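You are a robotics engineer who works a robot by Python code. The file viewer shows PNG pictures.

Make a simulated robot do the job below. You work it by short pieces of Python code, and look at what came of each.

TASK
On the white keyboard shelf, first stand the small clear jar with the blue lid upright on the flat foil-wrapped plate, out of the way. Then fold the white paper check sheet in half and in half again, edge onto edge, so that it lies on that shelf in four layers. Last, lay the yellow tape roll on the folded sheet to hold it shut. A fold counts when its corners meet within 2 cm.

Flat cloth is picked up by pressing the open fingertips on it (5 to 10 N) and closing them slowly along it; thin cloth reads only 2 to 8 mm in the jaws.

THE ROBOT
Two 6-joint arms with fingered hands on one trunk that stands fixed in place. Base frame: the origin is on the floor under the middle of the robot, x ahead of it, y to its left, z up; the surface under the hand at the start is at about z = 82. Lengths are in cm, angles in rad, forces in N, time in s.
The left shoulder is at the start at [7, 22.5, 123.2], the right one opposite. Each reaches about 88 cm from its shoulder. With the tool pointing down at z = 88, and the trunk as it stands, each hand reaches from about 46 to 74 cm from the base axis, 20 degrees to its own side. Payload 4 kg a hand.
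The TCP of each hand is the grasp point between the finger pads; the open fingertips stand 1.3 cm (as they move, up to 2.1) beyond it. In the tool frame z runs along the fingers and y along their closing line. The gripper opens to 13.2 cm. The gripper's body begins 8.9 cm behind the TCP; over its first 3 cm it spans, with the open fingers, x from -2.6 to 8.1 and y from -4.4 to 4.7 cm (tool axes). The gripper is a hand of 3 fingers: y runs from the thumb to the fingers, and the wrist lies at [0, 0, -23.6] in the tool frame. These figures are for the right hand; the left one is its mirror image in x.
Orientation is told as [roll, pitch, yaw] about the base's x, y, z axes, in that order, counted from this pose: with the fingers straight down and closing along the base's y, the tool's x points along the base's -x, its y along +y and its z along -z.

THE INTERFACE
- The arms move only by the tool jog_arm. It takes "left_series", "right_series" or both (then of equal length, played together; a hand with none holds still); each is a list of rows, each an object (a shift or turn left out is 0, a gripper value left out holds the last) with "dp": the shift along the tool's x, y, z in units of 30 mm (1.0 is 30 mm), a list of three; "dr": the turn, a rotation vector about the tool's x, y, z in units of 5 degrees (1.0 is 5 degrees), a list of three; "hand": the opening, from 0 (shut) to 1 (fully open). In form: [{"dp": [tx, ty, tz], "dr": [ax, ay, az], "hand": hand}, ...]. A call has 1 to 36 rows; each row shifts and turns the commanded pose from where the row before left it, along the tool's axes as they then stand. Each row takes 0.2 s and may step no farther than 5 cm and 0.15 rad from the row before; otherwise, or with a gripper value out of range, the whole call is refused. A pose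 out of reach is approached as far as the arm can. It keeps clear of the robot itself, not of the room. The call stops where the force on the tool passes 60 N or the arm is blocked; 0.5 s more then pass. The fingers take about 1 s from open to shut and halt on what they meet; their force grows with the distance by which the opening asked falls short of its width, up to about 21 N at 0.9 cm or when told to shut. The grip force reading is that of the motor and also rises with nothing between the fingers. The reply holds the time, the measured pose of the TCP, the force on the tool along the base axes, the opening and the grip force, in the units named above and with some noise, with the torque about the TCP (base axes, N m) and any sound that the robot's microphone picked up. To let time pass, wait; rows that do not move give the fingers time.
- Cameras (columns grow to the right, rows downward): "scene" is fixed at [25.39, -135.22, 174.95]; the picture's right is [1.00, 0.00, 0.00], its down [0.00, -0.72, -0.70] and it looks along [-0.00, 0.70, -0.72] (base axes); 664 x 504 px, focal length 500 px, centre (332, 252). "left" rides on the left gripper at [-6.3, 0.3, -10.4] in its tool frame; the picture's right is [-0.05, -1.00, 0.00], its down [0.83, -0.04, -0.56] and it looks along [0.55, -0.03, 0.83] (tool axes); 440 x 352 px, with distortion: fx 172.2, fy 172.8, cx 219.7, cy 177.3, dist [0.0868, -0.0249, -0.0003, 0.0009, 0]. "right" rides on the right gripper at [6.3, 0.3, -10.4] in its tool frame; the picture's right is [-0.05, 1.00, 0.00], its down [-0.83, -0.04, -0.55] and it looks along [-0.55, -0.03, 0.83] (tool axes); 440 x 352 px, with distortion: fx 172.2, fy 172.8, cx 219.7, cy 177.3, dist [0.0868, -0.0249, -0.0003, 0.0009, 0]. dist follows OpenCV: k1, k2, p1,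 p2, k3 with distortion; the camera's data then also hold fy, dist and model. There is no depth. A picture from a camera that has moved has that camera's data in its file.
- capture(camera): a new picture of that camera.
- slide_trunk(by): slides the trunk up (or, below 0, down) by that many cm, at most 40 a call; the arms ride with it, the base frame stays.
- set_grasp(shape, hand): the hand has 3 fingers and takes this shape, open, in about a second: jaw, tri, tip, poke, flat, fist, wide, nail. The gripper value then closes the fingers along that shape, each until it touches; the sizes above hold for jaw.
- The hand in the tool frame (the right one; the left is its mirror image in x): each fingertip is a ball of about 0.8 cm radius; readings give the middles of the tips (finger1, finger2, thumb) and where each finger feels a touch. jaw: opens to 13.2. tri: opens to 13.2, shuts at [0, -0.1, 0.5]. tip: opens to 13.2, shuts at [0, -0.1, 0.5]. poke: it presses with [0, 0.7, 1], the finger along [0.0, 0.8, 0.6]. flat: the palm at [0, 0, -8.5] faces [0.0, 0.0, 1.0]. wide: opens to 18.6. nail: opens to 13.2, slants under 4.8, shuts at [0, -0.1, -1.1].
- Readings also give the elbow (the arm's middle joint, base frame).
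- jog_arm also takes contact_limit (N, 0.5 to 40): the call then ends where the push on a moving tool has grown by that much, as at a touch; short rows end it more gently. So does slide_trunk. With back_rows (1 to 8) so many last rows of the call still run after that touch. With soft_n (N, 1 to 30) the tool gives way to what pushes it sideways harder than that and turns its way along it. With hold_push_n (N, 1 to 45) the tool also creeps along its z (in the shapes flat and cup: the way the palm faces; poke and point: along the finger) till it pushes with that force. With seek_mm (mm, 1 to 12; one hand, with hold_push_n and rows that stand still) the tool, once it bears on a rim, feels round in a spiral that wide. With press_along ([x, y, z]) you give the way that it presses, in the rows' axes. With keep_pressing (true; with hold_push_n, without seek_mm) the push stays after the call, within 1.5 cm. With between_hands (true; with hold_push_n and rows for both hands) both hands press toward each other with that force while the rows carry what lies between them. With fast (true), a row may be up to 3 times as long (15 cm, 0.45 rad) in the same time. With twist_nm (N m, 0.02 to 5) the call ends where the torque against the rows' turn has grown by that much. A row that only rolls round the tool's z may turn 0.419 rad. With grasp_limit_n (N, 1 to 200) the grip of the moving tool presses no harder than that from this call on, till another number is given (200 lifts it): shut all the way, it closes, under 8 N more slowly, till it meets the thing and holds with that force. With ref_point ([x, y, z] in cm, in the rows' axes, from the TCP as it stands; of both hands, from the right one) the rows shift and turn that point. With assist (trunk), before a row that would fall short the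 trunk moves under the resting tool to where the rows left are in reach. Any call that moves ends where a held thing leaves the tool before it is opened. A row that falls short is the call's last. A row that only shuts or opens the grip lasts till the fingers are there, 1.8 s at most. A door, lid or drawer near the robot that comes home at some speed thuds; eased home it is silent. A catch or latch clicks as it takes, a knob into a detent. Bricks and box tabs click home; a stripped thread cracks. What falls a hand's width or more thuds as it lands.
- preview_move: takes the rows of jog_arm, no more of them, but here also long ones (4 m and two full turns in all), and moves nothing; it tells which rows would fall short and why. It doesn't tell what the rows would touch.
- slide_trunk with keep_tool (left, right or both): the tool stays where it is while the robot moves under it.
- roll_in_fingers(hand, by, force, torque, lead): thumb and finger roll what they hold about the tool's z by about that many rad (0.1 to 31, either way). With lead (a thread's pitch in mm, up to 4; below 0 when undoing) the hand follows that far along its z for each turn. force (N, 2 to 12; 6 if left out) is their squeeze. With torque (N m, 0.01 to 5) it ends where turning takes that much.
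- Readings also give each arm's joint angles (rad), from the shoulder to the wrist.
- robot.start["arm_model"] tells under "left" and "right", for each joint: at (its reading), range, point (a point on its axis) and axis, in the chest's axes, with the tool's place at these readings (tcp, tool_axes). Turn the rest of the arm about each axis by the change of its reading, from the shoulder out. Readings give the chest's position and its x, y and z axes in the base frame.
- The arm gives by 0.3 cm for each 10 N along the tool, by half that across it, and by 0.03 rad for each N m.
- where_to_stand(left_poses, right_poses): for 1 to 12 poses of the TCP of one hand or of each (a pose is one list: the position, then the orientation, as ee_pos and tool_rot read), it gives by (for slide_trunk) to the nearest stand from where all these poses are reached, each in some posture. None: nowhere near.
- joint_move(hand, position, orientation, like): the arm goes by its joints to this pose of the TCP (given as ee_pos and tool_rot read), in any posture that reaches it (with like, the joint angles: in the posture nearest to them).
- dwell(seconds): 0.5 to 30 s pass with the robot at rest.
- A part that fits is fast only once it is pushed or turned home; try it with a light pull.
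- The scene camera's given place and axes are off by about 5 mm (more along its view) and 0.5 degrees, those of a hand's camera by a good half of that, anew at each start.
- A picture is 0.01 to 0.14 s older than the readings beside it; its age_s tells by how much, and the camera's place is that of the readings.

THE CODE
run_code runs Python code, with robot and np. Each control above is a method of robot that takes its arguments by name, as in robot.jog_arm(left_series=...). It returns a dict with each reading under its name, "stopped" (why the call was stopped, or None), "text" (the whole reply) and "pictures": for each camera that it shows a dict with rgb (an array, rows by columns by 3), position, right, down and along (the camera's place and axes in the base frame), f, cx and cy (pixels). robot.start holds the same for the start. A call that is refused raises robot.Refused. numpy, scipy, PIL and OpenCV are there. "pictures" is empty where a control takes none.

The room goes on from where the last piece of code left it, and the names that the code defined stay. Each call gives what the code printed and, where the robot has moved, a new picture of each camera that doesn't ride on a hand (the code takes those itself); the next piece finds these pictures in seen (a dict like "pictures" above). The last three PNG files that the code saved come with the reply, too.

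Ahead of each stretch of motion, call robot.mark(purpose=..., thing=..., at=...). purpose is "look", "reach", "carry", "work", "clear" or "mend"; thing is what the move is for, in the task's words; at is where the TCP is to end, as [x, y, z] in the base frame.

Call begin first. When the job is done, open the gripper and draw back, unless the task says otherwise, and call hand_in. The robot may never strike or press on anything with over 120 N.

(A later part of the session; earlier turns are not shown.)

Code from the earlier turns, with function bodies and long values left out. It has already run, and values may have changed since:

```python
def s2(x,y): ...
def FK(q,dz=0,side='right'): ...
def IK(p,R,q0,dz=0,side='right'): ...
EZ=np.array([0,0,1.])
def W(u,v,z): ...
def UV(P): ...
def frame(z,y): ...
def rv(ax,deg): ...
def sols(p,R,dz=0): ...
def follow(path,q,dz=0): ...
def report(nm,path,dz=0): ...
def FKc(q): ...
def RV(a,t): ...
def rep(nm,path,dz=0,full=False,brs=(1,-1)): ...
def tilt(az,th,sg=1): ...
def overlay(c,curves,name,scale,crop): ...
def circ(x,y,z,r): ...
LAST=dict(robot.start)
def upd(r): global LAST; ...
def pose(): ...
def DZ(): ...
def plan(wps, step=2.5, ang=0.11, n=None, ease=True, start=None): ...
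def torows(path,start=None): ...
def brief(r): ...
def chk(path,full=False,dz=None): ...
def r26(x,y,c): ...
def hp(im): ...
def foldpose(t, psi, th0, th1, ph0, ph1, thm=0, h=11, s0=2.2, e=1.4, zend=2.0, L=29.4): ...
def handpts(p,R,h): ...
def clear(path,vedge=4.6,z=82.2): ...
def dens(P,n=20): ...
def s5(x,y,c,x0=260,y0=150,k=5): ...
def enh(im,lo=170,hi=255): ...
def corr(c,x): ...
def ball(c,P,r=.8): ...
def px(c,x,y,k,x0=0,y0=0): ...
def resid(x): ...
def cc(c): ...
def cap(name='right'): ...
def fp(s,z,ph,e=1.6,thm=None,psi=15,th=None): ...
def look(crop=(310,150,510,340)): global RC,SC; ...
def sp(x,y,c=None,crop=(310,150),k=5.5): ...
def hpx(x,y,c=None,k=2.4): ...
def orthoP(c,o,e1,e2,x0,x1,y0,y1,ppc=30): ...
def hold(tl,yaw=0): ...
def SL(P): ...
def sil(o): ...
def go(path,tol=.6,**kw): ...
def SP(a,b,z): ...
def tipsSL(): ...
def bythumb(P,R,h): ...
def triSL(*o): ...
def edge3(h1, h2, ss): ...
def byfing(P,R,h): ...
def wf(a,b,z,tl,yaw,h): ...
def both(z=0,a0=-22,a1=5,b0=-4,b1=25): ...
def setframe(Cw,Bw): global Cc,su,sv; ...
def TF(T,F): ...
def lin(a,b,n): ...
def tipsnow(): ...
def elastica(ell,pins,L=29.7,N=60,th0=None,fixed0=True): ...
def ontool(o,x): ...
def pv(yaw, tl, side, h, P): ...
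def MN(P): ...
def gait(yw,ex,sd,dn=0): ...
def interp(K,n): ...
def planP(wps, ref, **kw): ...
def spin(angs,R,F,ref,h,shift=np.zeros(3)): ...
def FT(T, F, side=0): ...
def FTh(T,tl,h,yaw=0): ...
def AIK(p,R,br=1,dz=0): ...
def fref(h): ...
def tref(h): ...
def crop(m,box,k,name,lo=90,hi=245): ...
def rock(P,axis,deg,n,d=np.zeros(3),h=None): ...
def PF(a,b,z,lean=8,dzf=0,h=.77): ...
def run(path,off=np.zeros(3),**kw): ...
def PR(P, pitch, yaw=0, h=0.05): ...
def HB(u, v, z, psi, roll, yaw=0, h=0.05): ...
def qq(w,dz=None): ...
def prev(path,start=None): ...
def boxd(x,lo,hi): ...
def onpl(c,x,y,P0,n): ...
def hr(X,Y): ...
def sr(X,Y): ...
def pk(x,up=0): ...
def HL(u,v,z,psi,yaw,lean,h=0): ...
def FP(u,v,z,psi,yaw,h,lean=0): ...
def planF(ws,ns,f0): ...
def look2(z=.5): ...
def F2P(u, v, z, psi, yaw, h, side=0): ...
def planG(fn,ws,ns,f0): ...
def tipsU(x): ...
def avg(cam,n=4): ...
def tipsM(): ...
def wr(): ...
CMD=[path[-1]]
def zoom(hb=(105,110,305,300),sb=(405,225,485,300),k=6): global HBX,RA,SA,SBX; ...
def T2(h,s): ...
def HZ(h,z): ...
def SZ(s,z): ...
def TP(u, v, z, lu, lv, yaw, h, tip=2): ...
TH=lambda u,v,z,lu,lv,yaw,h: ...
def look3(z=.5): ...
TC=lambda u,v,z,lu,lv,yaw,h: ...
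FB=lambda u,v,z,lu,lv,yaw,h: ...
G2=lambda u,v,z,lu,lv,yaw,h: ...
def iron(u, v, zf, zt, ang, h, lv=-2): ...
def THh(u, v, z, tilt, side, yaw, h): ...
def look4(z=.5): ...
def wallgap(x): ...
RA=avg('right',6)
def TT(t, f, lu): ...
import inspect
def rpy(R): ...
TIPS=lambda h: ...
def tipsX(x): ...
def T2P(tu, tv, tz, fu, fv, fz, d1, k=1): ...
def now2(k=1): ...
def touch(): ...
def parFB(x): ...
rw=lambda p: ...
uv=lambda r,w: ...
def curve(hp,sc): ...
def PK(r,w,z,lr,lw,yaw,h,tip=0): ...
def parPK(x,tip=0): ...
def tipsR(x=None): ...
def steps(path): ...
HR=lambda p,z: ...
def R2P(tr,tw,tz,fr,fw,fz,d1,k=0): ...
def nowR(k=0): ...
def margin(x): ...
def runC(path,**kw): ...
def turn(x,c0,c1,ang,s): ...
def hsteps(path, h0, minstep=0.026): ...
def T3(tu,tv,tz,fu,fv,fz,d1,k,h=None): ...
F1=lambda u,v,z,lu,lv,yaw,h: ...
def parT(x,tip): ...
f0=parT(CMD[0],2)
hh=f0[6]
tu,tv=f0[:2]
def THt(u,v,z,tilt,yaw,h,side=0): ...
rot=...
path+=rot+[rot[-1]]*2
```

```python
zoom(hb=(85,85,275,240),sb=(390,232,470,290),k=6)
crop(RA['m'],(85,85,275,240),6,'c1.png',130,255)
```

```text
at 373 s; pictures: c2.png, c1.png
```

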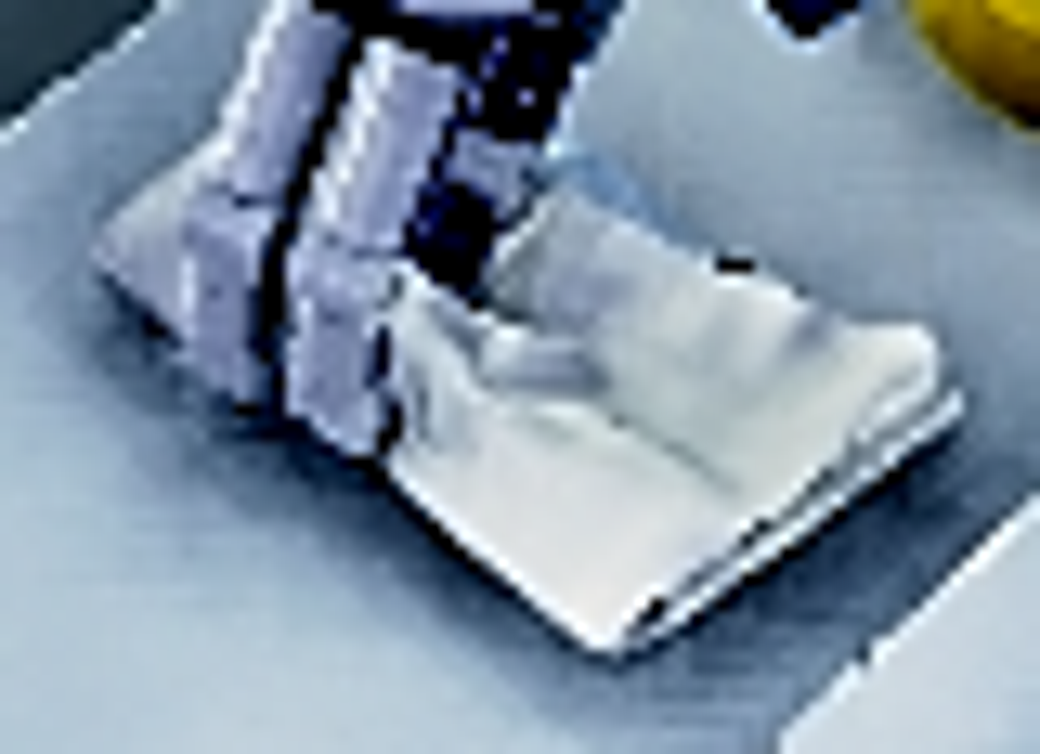

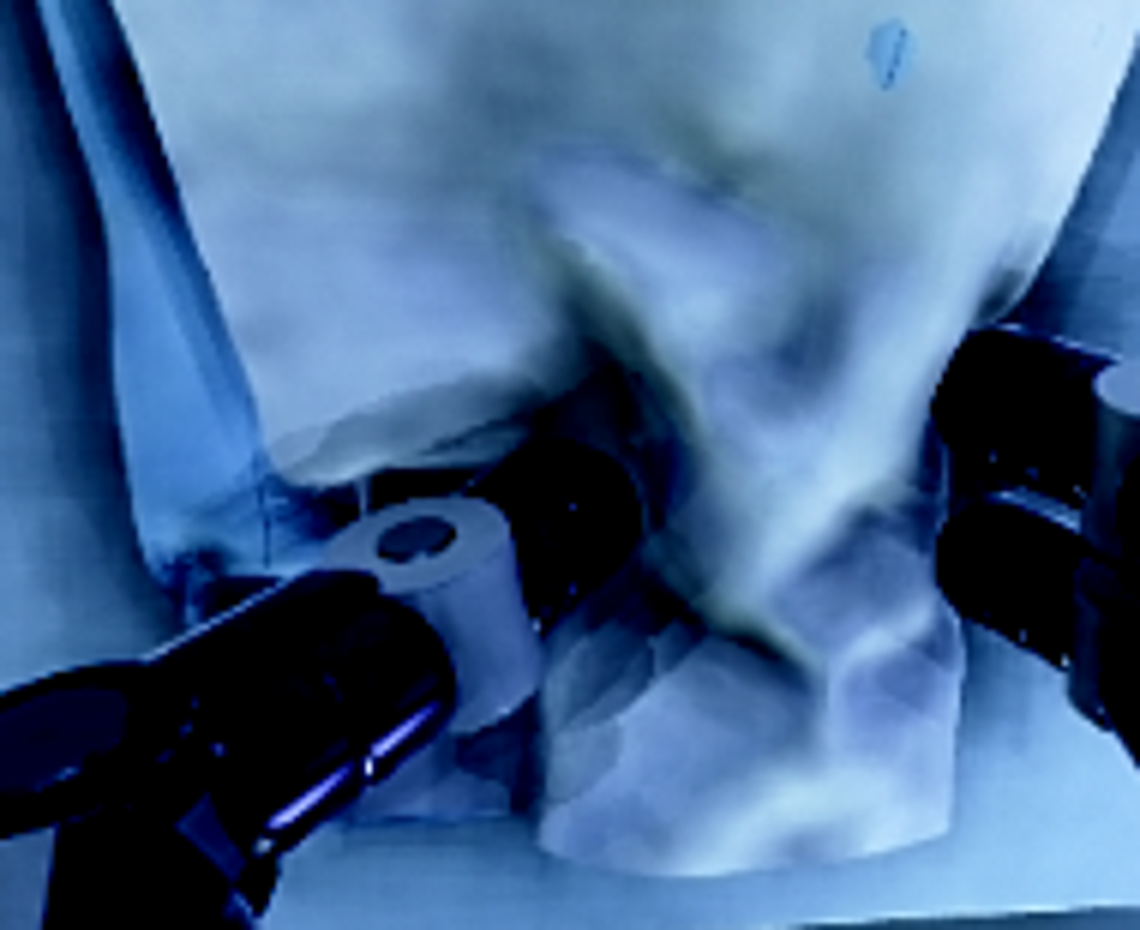

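```python
hh=CMD[0][2]
path=[THt(19,-7.3,.36,t,98,h) for t,h in ((9,hh+.035),(11,hh+.07),(15,hh+.1),(20,hh+.1),(24,hh+.1),(27,hh+.1))];path+=[path[-1]]*2
print(tipsX(path[-1]).round(2))
r=runC(path,grasp_limit_n=1)
look4(.8)
```

```text
[[12.97 -9.38  3.44]
 [12.64 -6.96  3.44]
 [19.   -7.3   0.36]]
t 375.4 stop None w 5.13 gf 0.1 q [2.089, 0.487, 0.0, 1.567, 2.143, 0.843, -0.508]
[[13.23, -9.27, 3.75], [12.74, -6.89, 3.52], [19.04, -7.46, 0.8]] ('F uvz', array([-1.3, -2.4, 15.3]), 'M uvz', array([-0.08, -0.36, -0.06])) mean [1.51, -2.29, 14.33] touch None
at 375 s; pictures: scene, r1.png, s.png, o1.png
```

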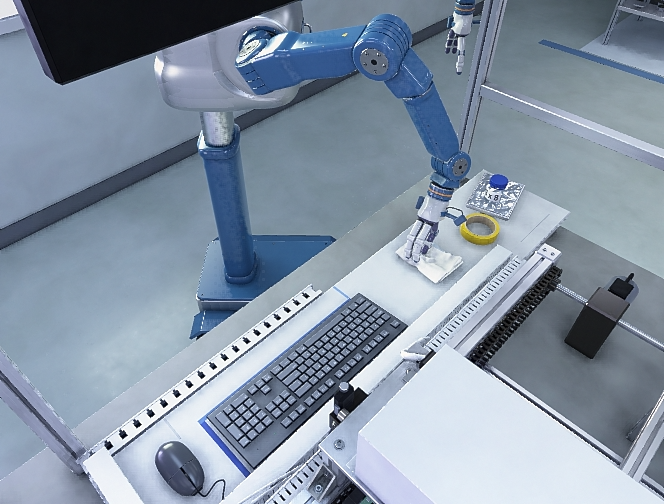

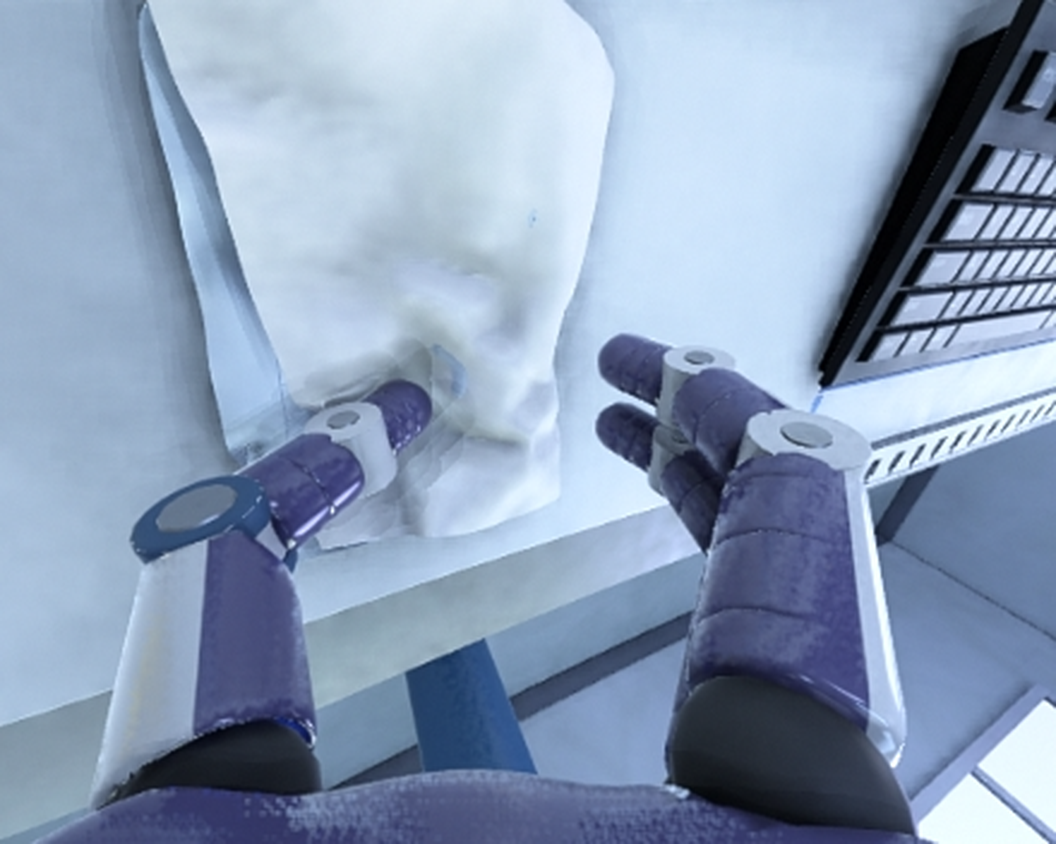

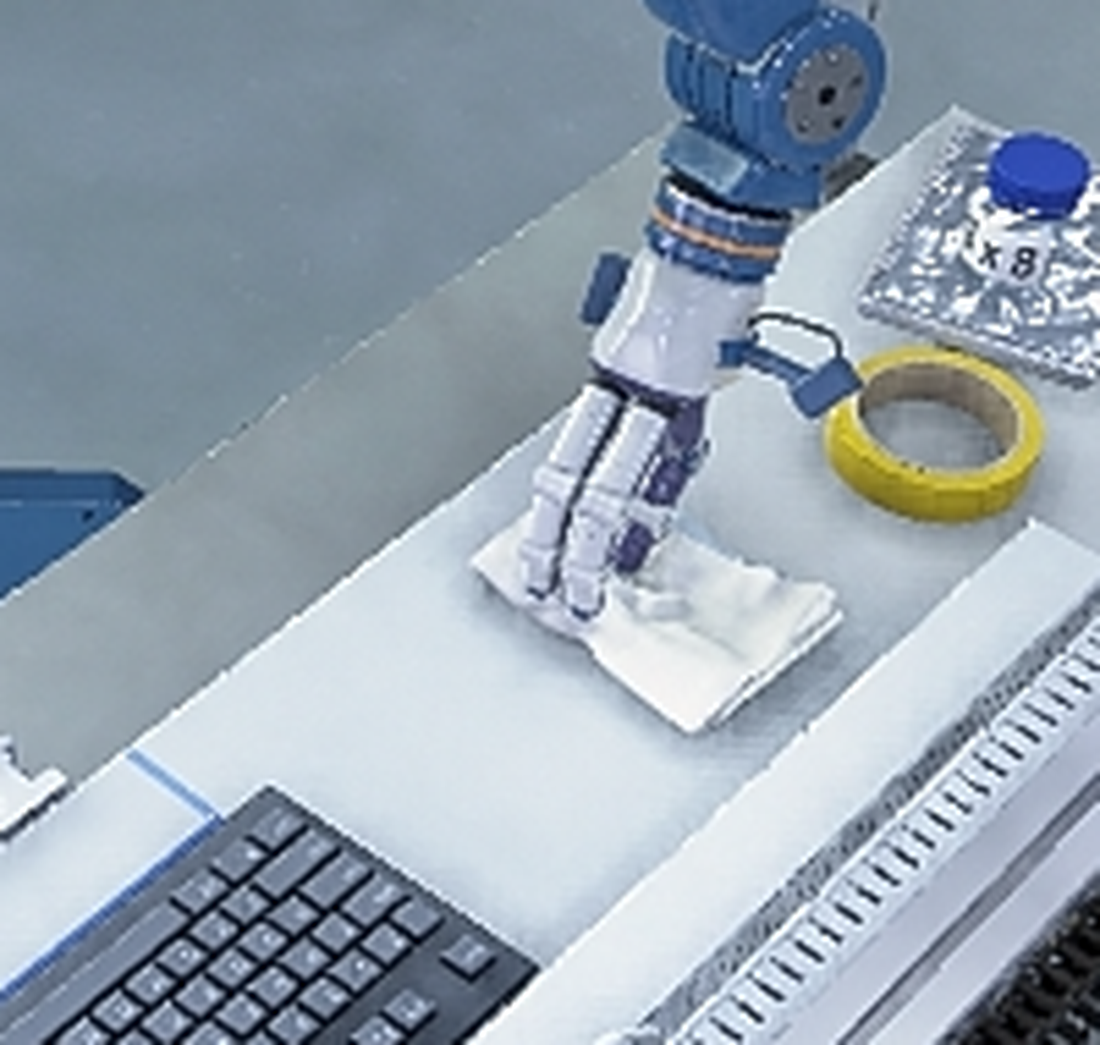

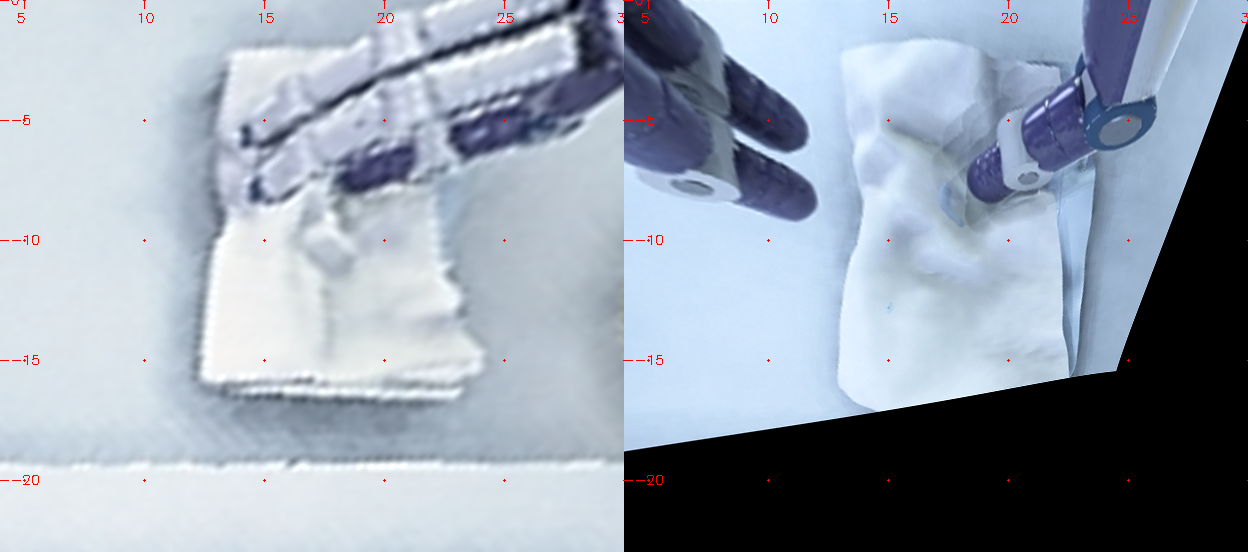

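```python
PIN=[19,-7.3]
def ST(d,zf,yaw,zt=.3,side=0):
    # thumb on the pin, fingers' middle d away and zf high
    y=np.hypot(d,zf-zt);h=(y-1.72)/13.2;t=np.degrees(np.arctan2(zf-zt+.1,d))
    return THt(PIN[0],PIN[1],zt,t,yaw,h,side)
def split():
    F=np.array(LAST.get('right_mean force') or LAST['right_force']);M=np.array(LAST['right_moment']);p,R=pose()
    T=np.array([p+R@np.array(t) for t in LAST['right_fingertips']])-[0,0,.8]
    m=T[:2].mean(0);e=m-T[2];e[2]=0;L=np.linalg.norm(e);e/=L;n=np.cross(e,EZ)
    Mt=M*100+np.cross(p-T[2],F)
    nf=Mt@n/L;return 'fingers %.1f thumb %.1f'%(nf,F[2]-nf)
path=[ST(5.3,3.4,98,.36),ST(4.7,3.3,98,.36),ST(4.1,3.1,98,.36),ST(4.0,2.4,98,.34),ST(4.35,1.7,98,.32),ST(4.75,1.1,98,.3),ST(5.15,.55,98,.27)]
path=hsteps(path,CMD[0][2]);print([round(float(x[2]),3) for x in path],steps(path),[round(parFB(x)[3]) for x in path])
```

```text
[0.333, 0.29, 0.243, 0.211, 0.211, 0.211, 0.26] 0.167 [30, 33, 34, 28, 19, 11, 4]
at 375 s; pictures: none, as the robot has not moved
```

```python
path=[THt(19,-7.3,z,t,98,h) for z,t,h in ((.36,30,.35),(.36,33,.3),(.36,35,.26),(.36,35,.225),(.36,30,.225),(.35,24,.225),(.33,18,.225),(.31,12,.225),(.29,7.5,.225),(.27,4.5,.225))];path+=[path[-1]]*3
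for x in path[:10]: print(tipsX(x)[0].round(2),end=' ')
r=runC(path,grasp_limit_n=1);print(split())
look4(.8)
```

```text
[13.68 -9.28  3.44] [14.4  -9.18  3.37] [14.93 -9.1   3.23] [15.31 -9.05  2.97] [15.1  -9.08  2.62] [14.89 -9.11  2.17] [14.72 -9.13  1.68] [14.61 -9.15  1.19] [14.55 -9.16  0.8 ] [14.53 -9.16  0.54] t 378.1 stop None w 2.9 gf 0.5 q [2.217, 0.777, 0.0, 1.651, 2.142, 0.62, -0.709]
[[14.55, -9.28, 1.07], [14.09, -6.81, 0.95], [18.37, -7.43, 0.94]] ('F uvz', array([-1.8,  2.2, 17.1]), 'M uvz', array([0.01, 0.03, 0.  ])) mean [-2.32, 0.81, 17.32] touch None
fingers 7.5 thumb 9.8
at 378 s; pictures: scene, r1.png, s.png, o1.png
```

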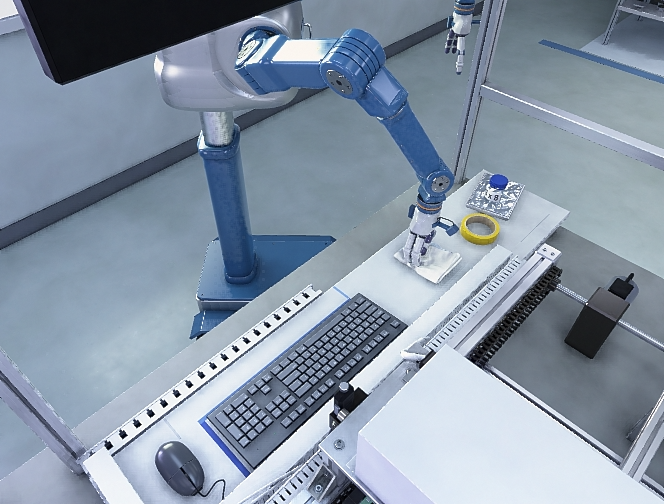

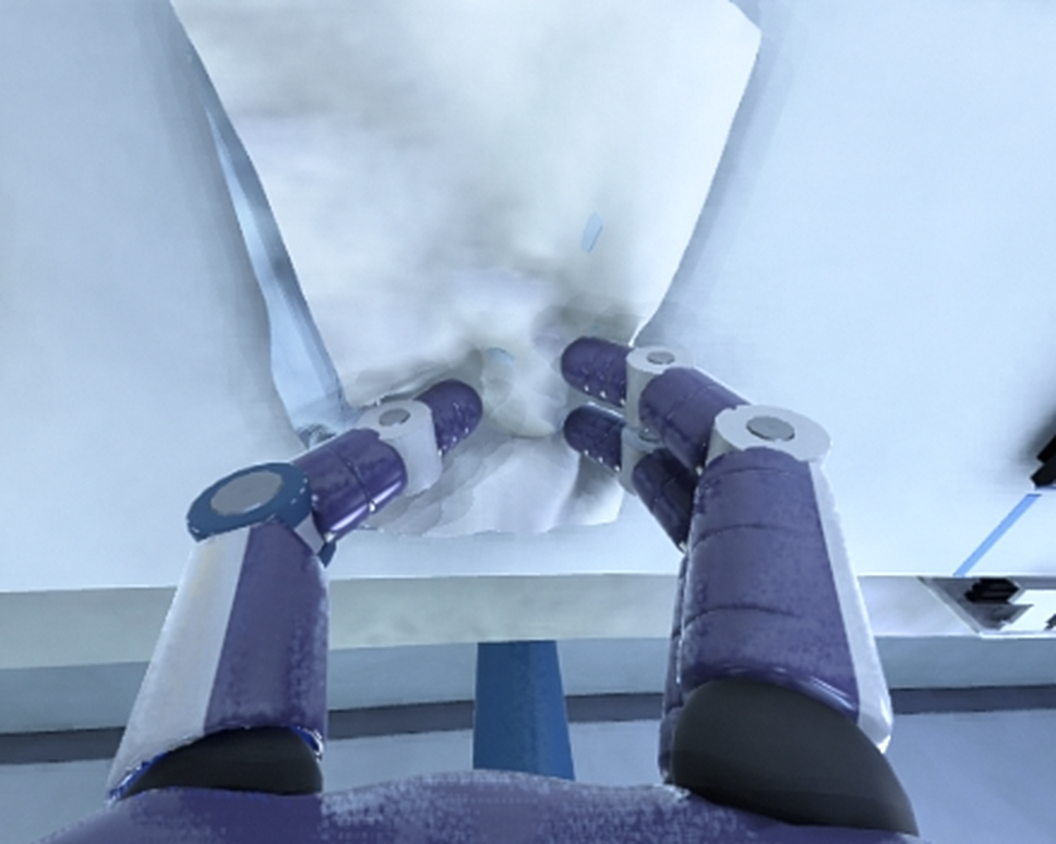

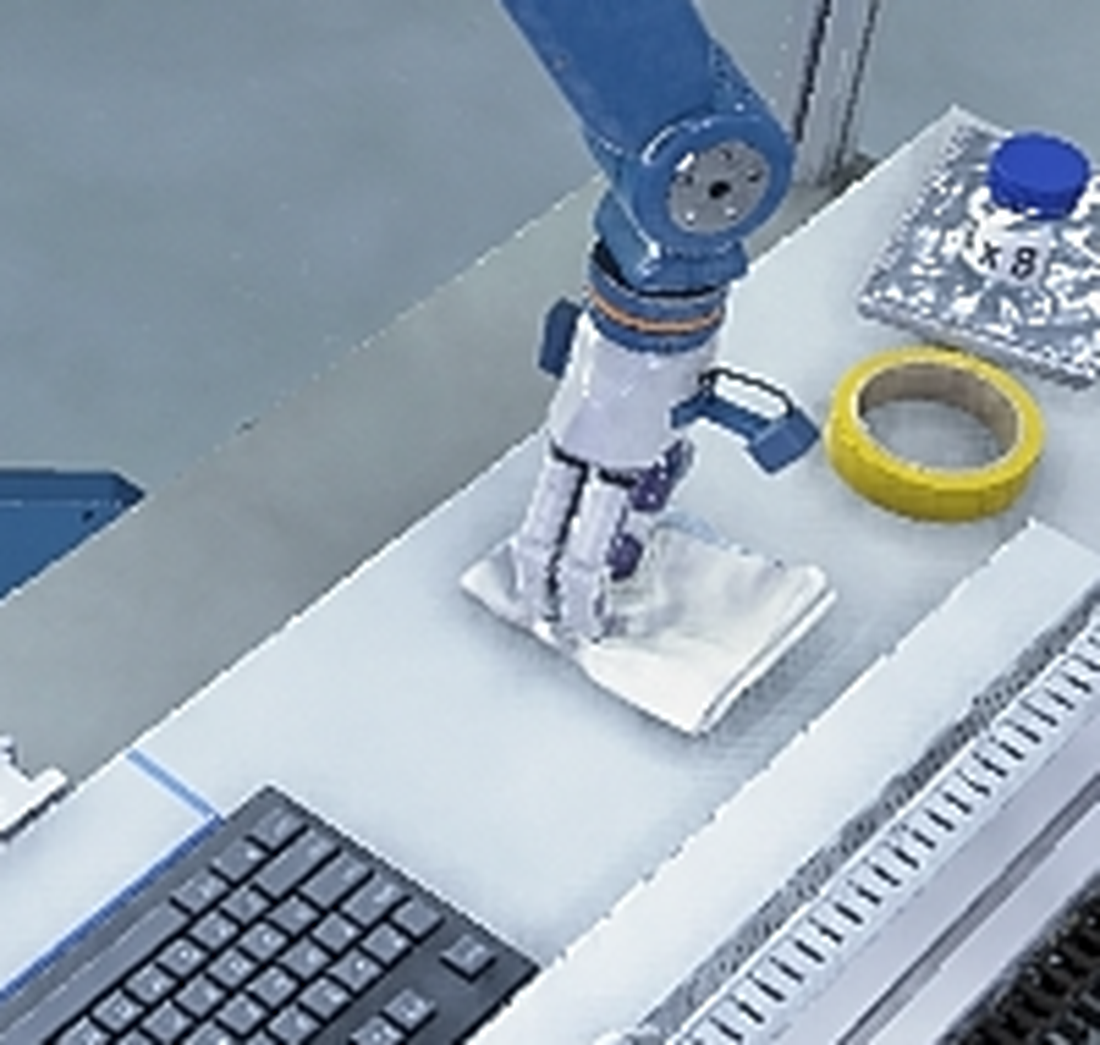

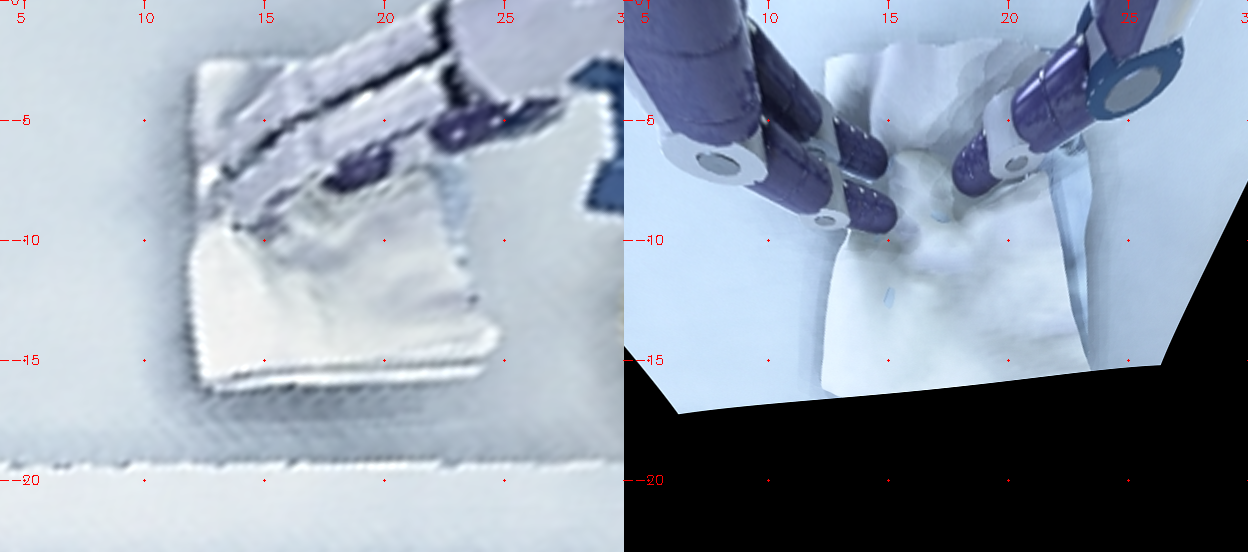

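```python
path=[ST(4.68,.6,98,.2)];path[0]=(*path[0][:2],CMD[0][2])
path+=[ST(4.68+.37*i,.6,98,.18) for i in range(1,6)];path+=[path[-1]]*3
print([round(float(x[2]),3) for x in path])
r=runC(path,grasp_limit_n=1);print(split())
look4(.8)
```

```text
[0.225, 0.254, 0.282, 0.309, 0.337, 0.365, 0.365, 0.365, 0.365]
t 380.4 stop None w 8.14 gf 0.1 q [2.246, 0.838, 0.0, 1.656, 2.114, 0.63, -0.731]
[[11.35, -9.73, 1.06], [11.46, -7.25, 1.01], [20.54, -7.26, 0.7]] ('F uvz', array([-4. , -1.1, 22.6]), 'M uvz', array([ 0.16, -1.06, -0.01])) mean [-1.59, -1.31, 19.92] touch [-, -, [-0.53, -5.25, 1.36]]
fingers -1.9 thumb 21.8
at 381 s; pictures: scene, r1.png, s.png, o1.png
```

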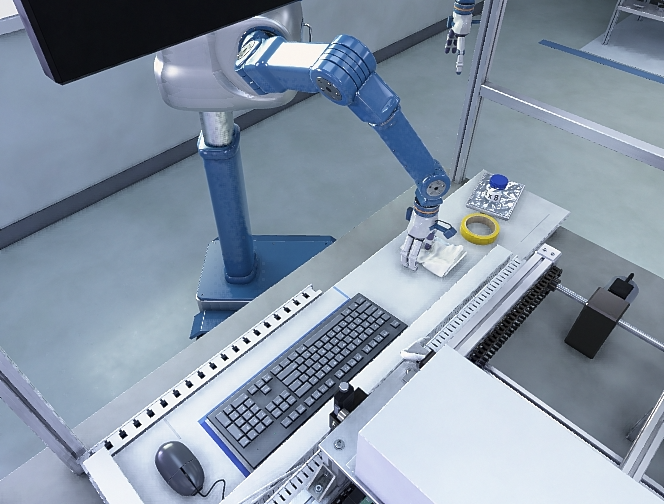

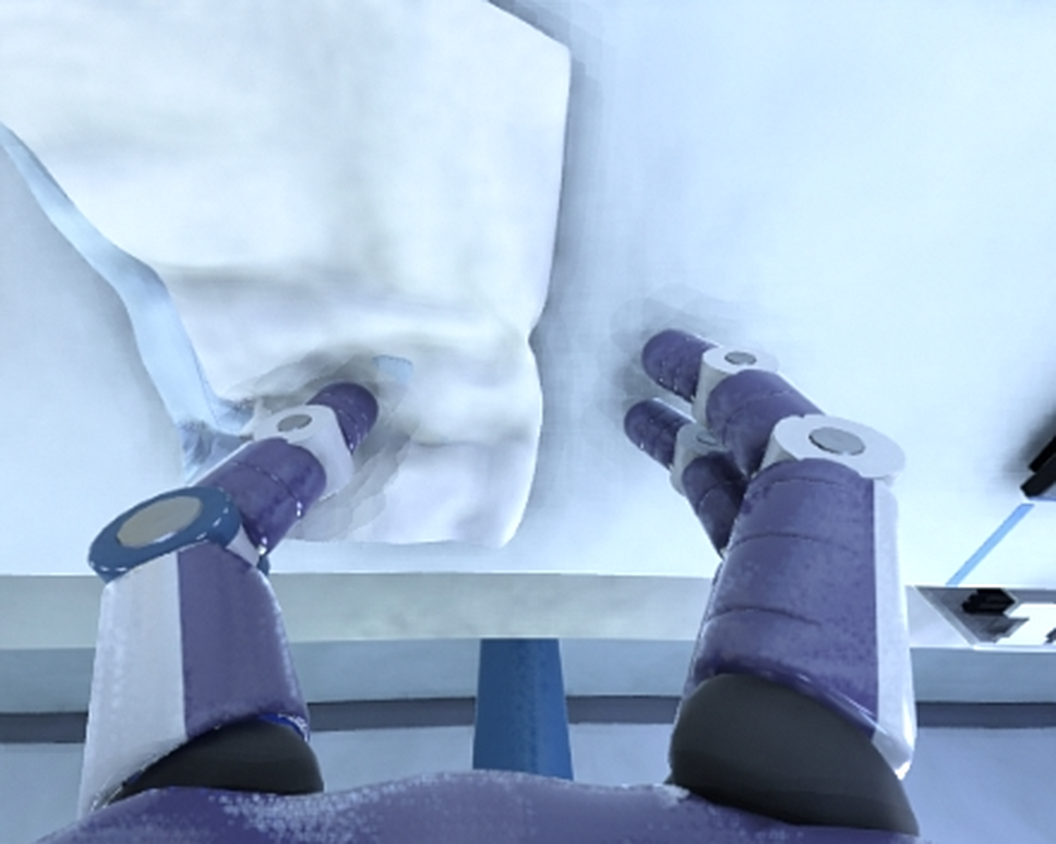

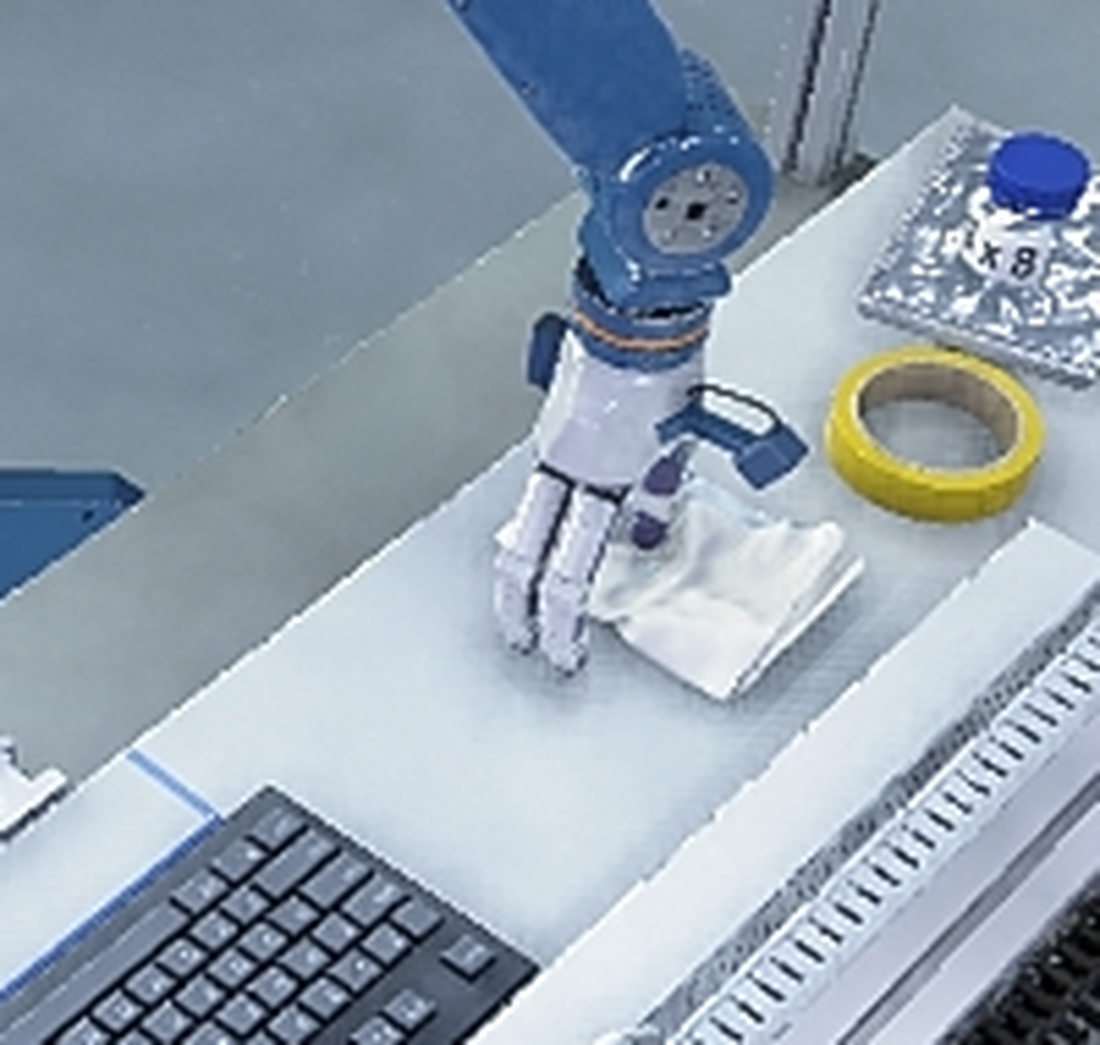

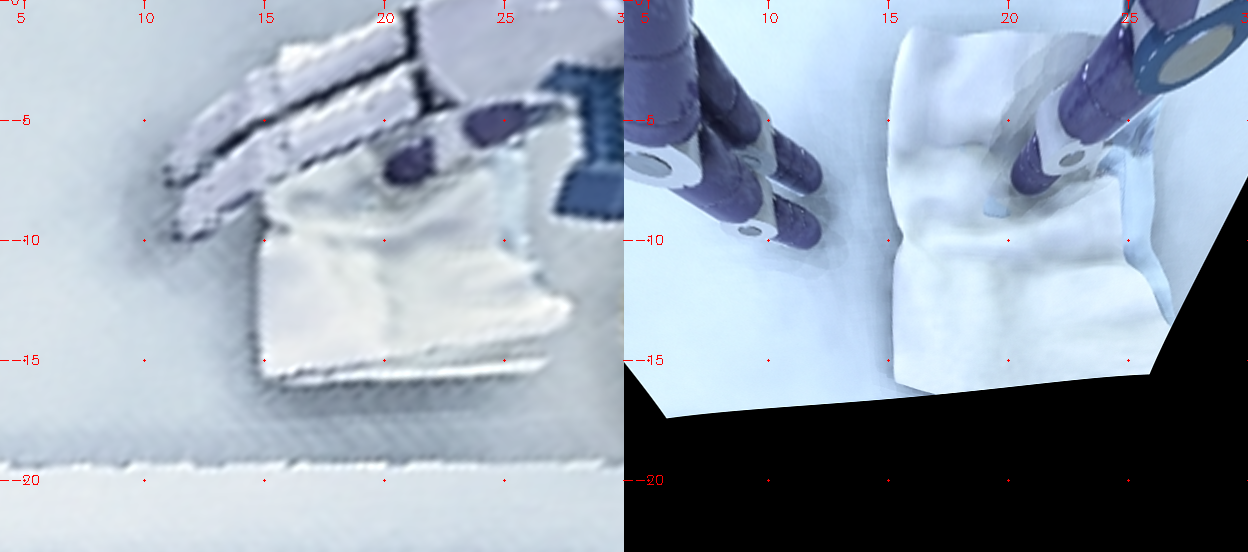

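```python
zoom(hb=(0,0,250,240),sb=(393,228,473,285),k=4)
crop(RA['m'],(0,0,250,240),4,'c1.png',130,255);print(LAST['right_fingertips'])
```

```text
[[1.19, 4.74, 0.73], [-1.25, 4.28, 0.69], [0.04, -4.71, 0.49]]
at 382 s; pictures: c2.png, c1.png
```

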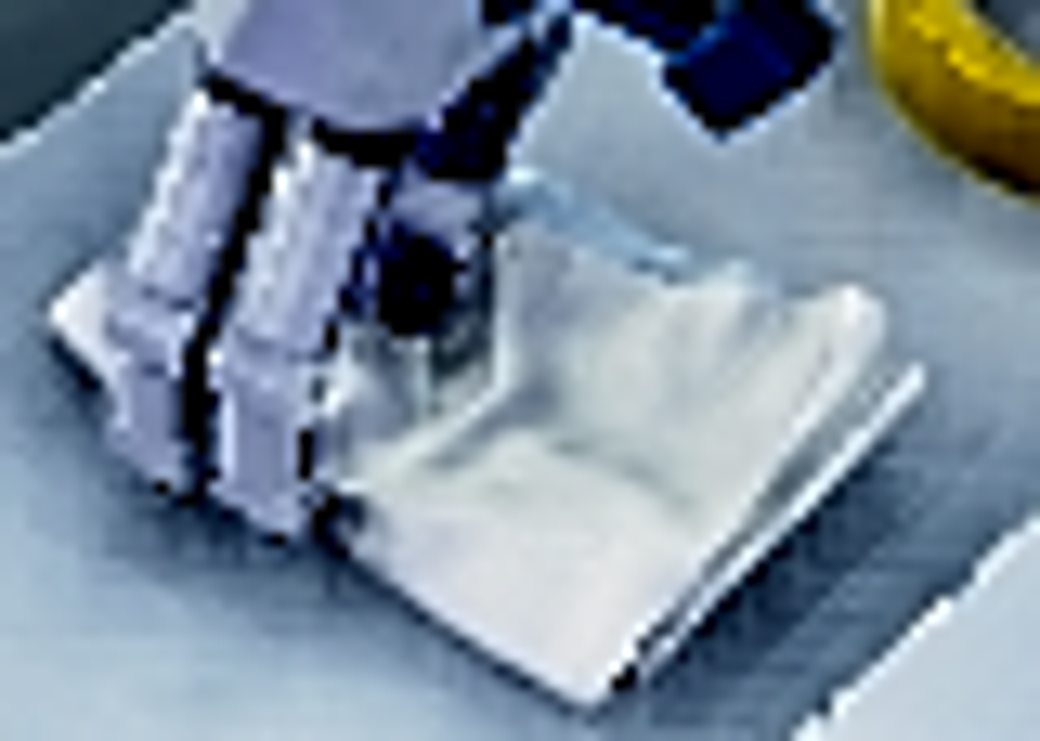

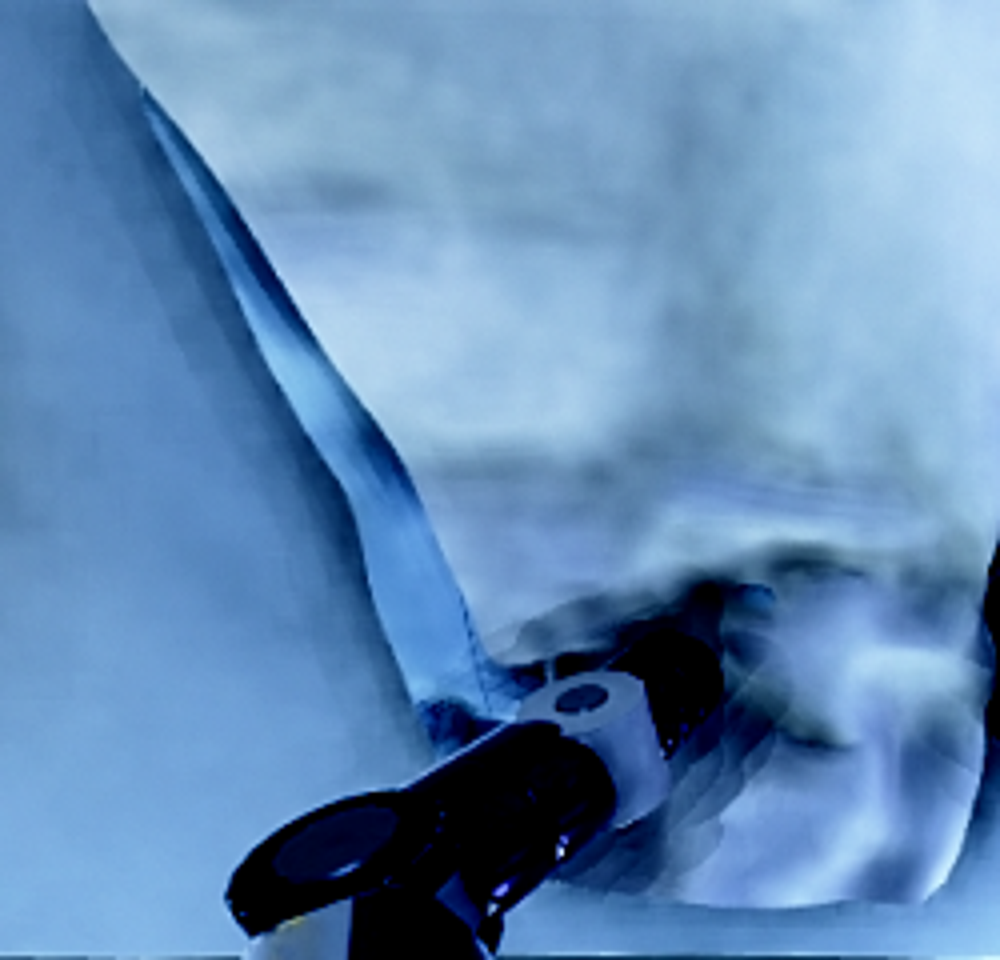

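```python
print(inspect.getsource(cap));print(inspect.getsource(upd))
r=upd(robot.capture(camera='right'));print(r['time'],r['right_gripper_width'],r['right_fingertips'],tipsM(),wr())
look4(.8)
```

```text
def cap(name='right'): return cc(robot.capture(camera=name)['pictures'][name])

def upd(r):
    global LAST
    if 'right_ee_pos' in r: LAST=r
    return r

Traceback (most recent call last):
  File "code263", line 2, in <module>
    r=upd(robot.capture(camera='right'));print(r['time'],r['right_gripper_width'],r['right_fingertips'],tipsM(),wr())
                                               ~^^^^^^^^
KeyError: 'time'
at 382 s; pictures: none, as the robot has not moved
```

```python
def still(t=.5):
    r=upd(robot.dwell(seconds=t));print('t',r['time'],'w',r['right_gripper_width'],r['right_fingertips']);print(tipsM(),wr(),split())
still(1.0)
look4(.8)
```

```text
t 382.7 w 4.86 [[1.22, 3.03, 0.61], [-1.25, 3.14, 0.58], [0.01, -3.41, 0.33]]
[[13.24, -9.45, 1.06], [12.79, -7.02, 1.04], [19.45, -7.36, 0.97]] ('F uvz', array([ 1.6,  1.6, 19.5]), 'M uvz', array([ 0.09, -0.71, -0.02])) fingers -1.1 thumb 19.8
at 383 s; pictures: scene, r1.png, s.png, o1.png
```

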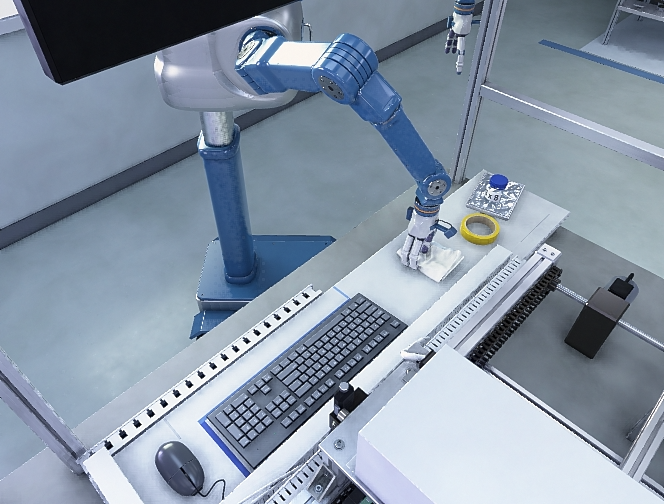

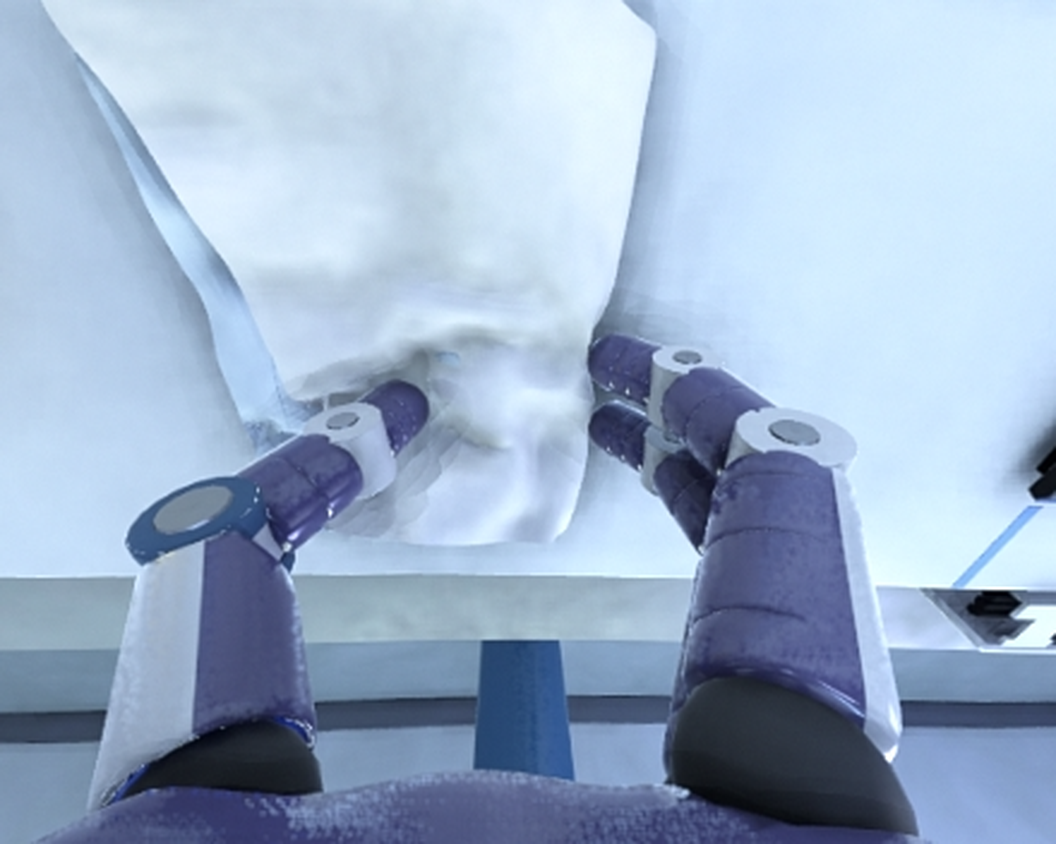

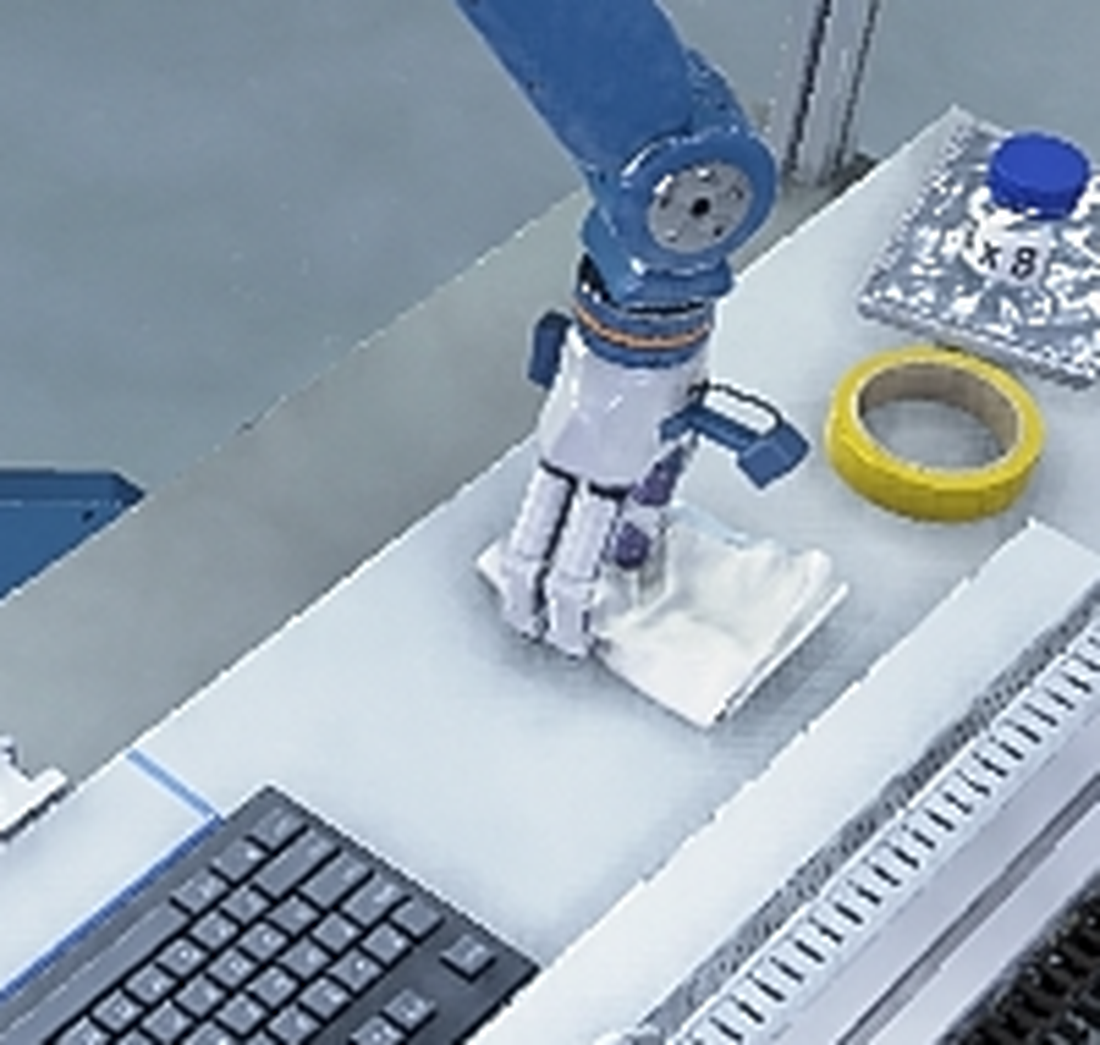

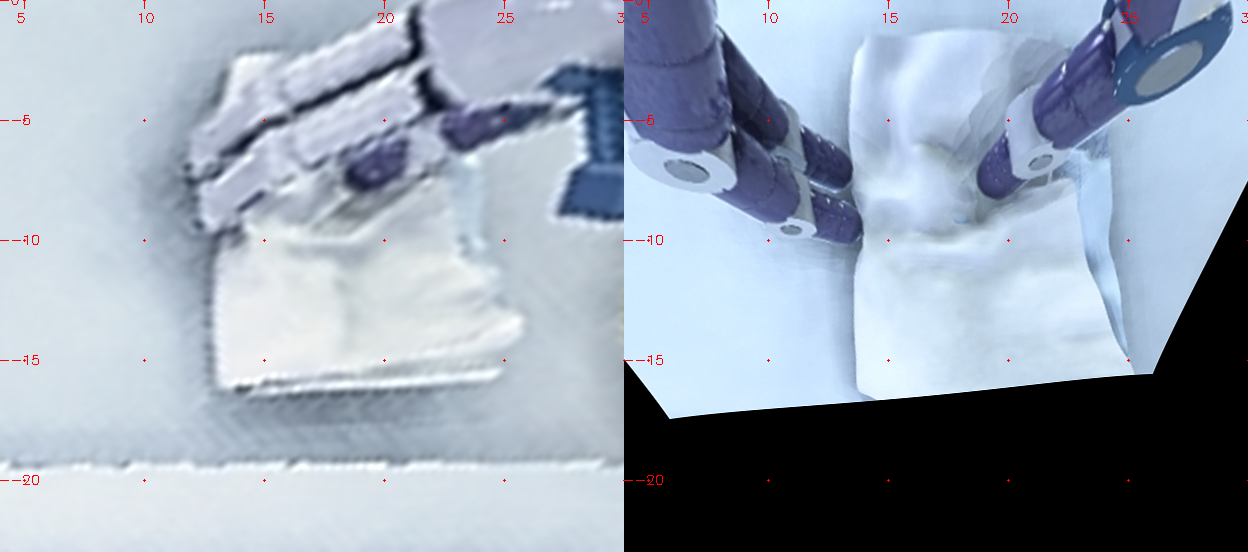

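```python
PIN=[19.2,-7.3];hh=CMD[0][2]
W5=[(.2,4.5,98,hh),(.25,14,97,hh),(.3,26,88,hh),(.33,33,72,.29),(.33,35,60,.2)]
path=hsteps(planG(lambda z,t,y,h:THt(PIN[0],PIN[1],z,t,y,h),W5[1:],(2,3,4,3),W5[0]),hh,.04);path+=[path[-1]]*2
print([round(float(x[2]),3) for x in path],tipsX(path[-1]).round(2));chk(path)
r=runC(path,grasp_limit_n=3);print(split())
look4(.8)
```

```text
[0.365, 0.365, 0.365, 0.365, 0.365, 0.365, 0.365, 0.315, 0.315, 0.264, 0.264, 0.2, 0.2, 0.2] [[15.45 -6.54  2.75]
 [16.67 -4.43  2.75]
 [19.2  -7.3   0.33]]
rows 14 margin 0.19@11 top elbow uvz [  9.56   6.68 132.64] end q [ 1.83  0.41  1.09  2.68  1.26 -0.36]
t 386.0 stop None w 2.91 gf 3.2 q [1.841, 0.403, 0.0, 1.108, 2.663, 1.241, -0.337]
[[15.56, -6.5, 2.8], [16.58, -4.31, 2.91], [19.0, -7.23, 0.9]] ('F uvz', array([ 0.8, -1.3,  6.4]), 'M uvz', array([-0.09, -0.08,  0.01])) mean [1.0, -0.48, 7.61] touch None
fingers -0.0 thumb 7.7
at 386 s; pictures: scene, r1.png, s.png, o1.png
```

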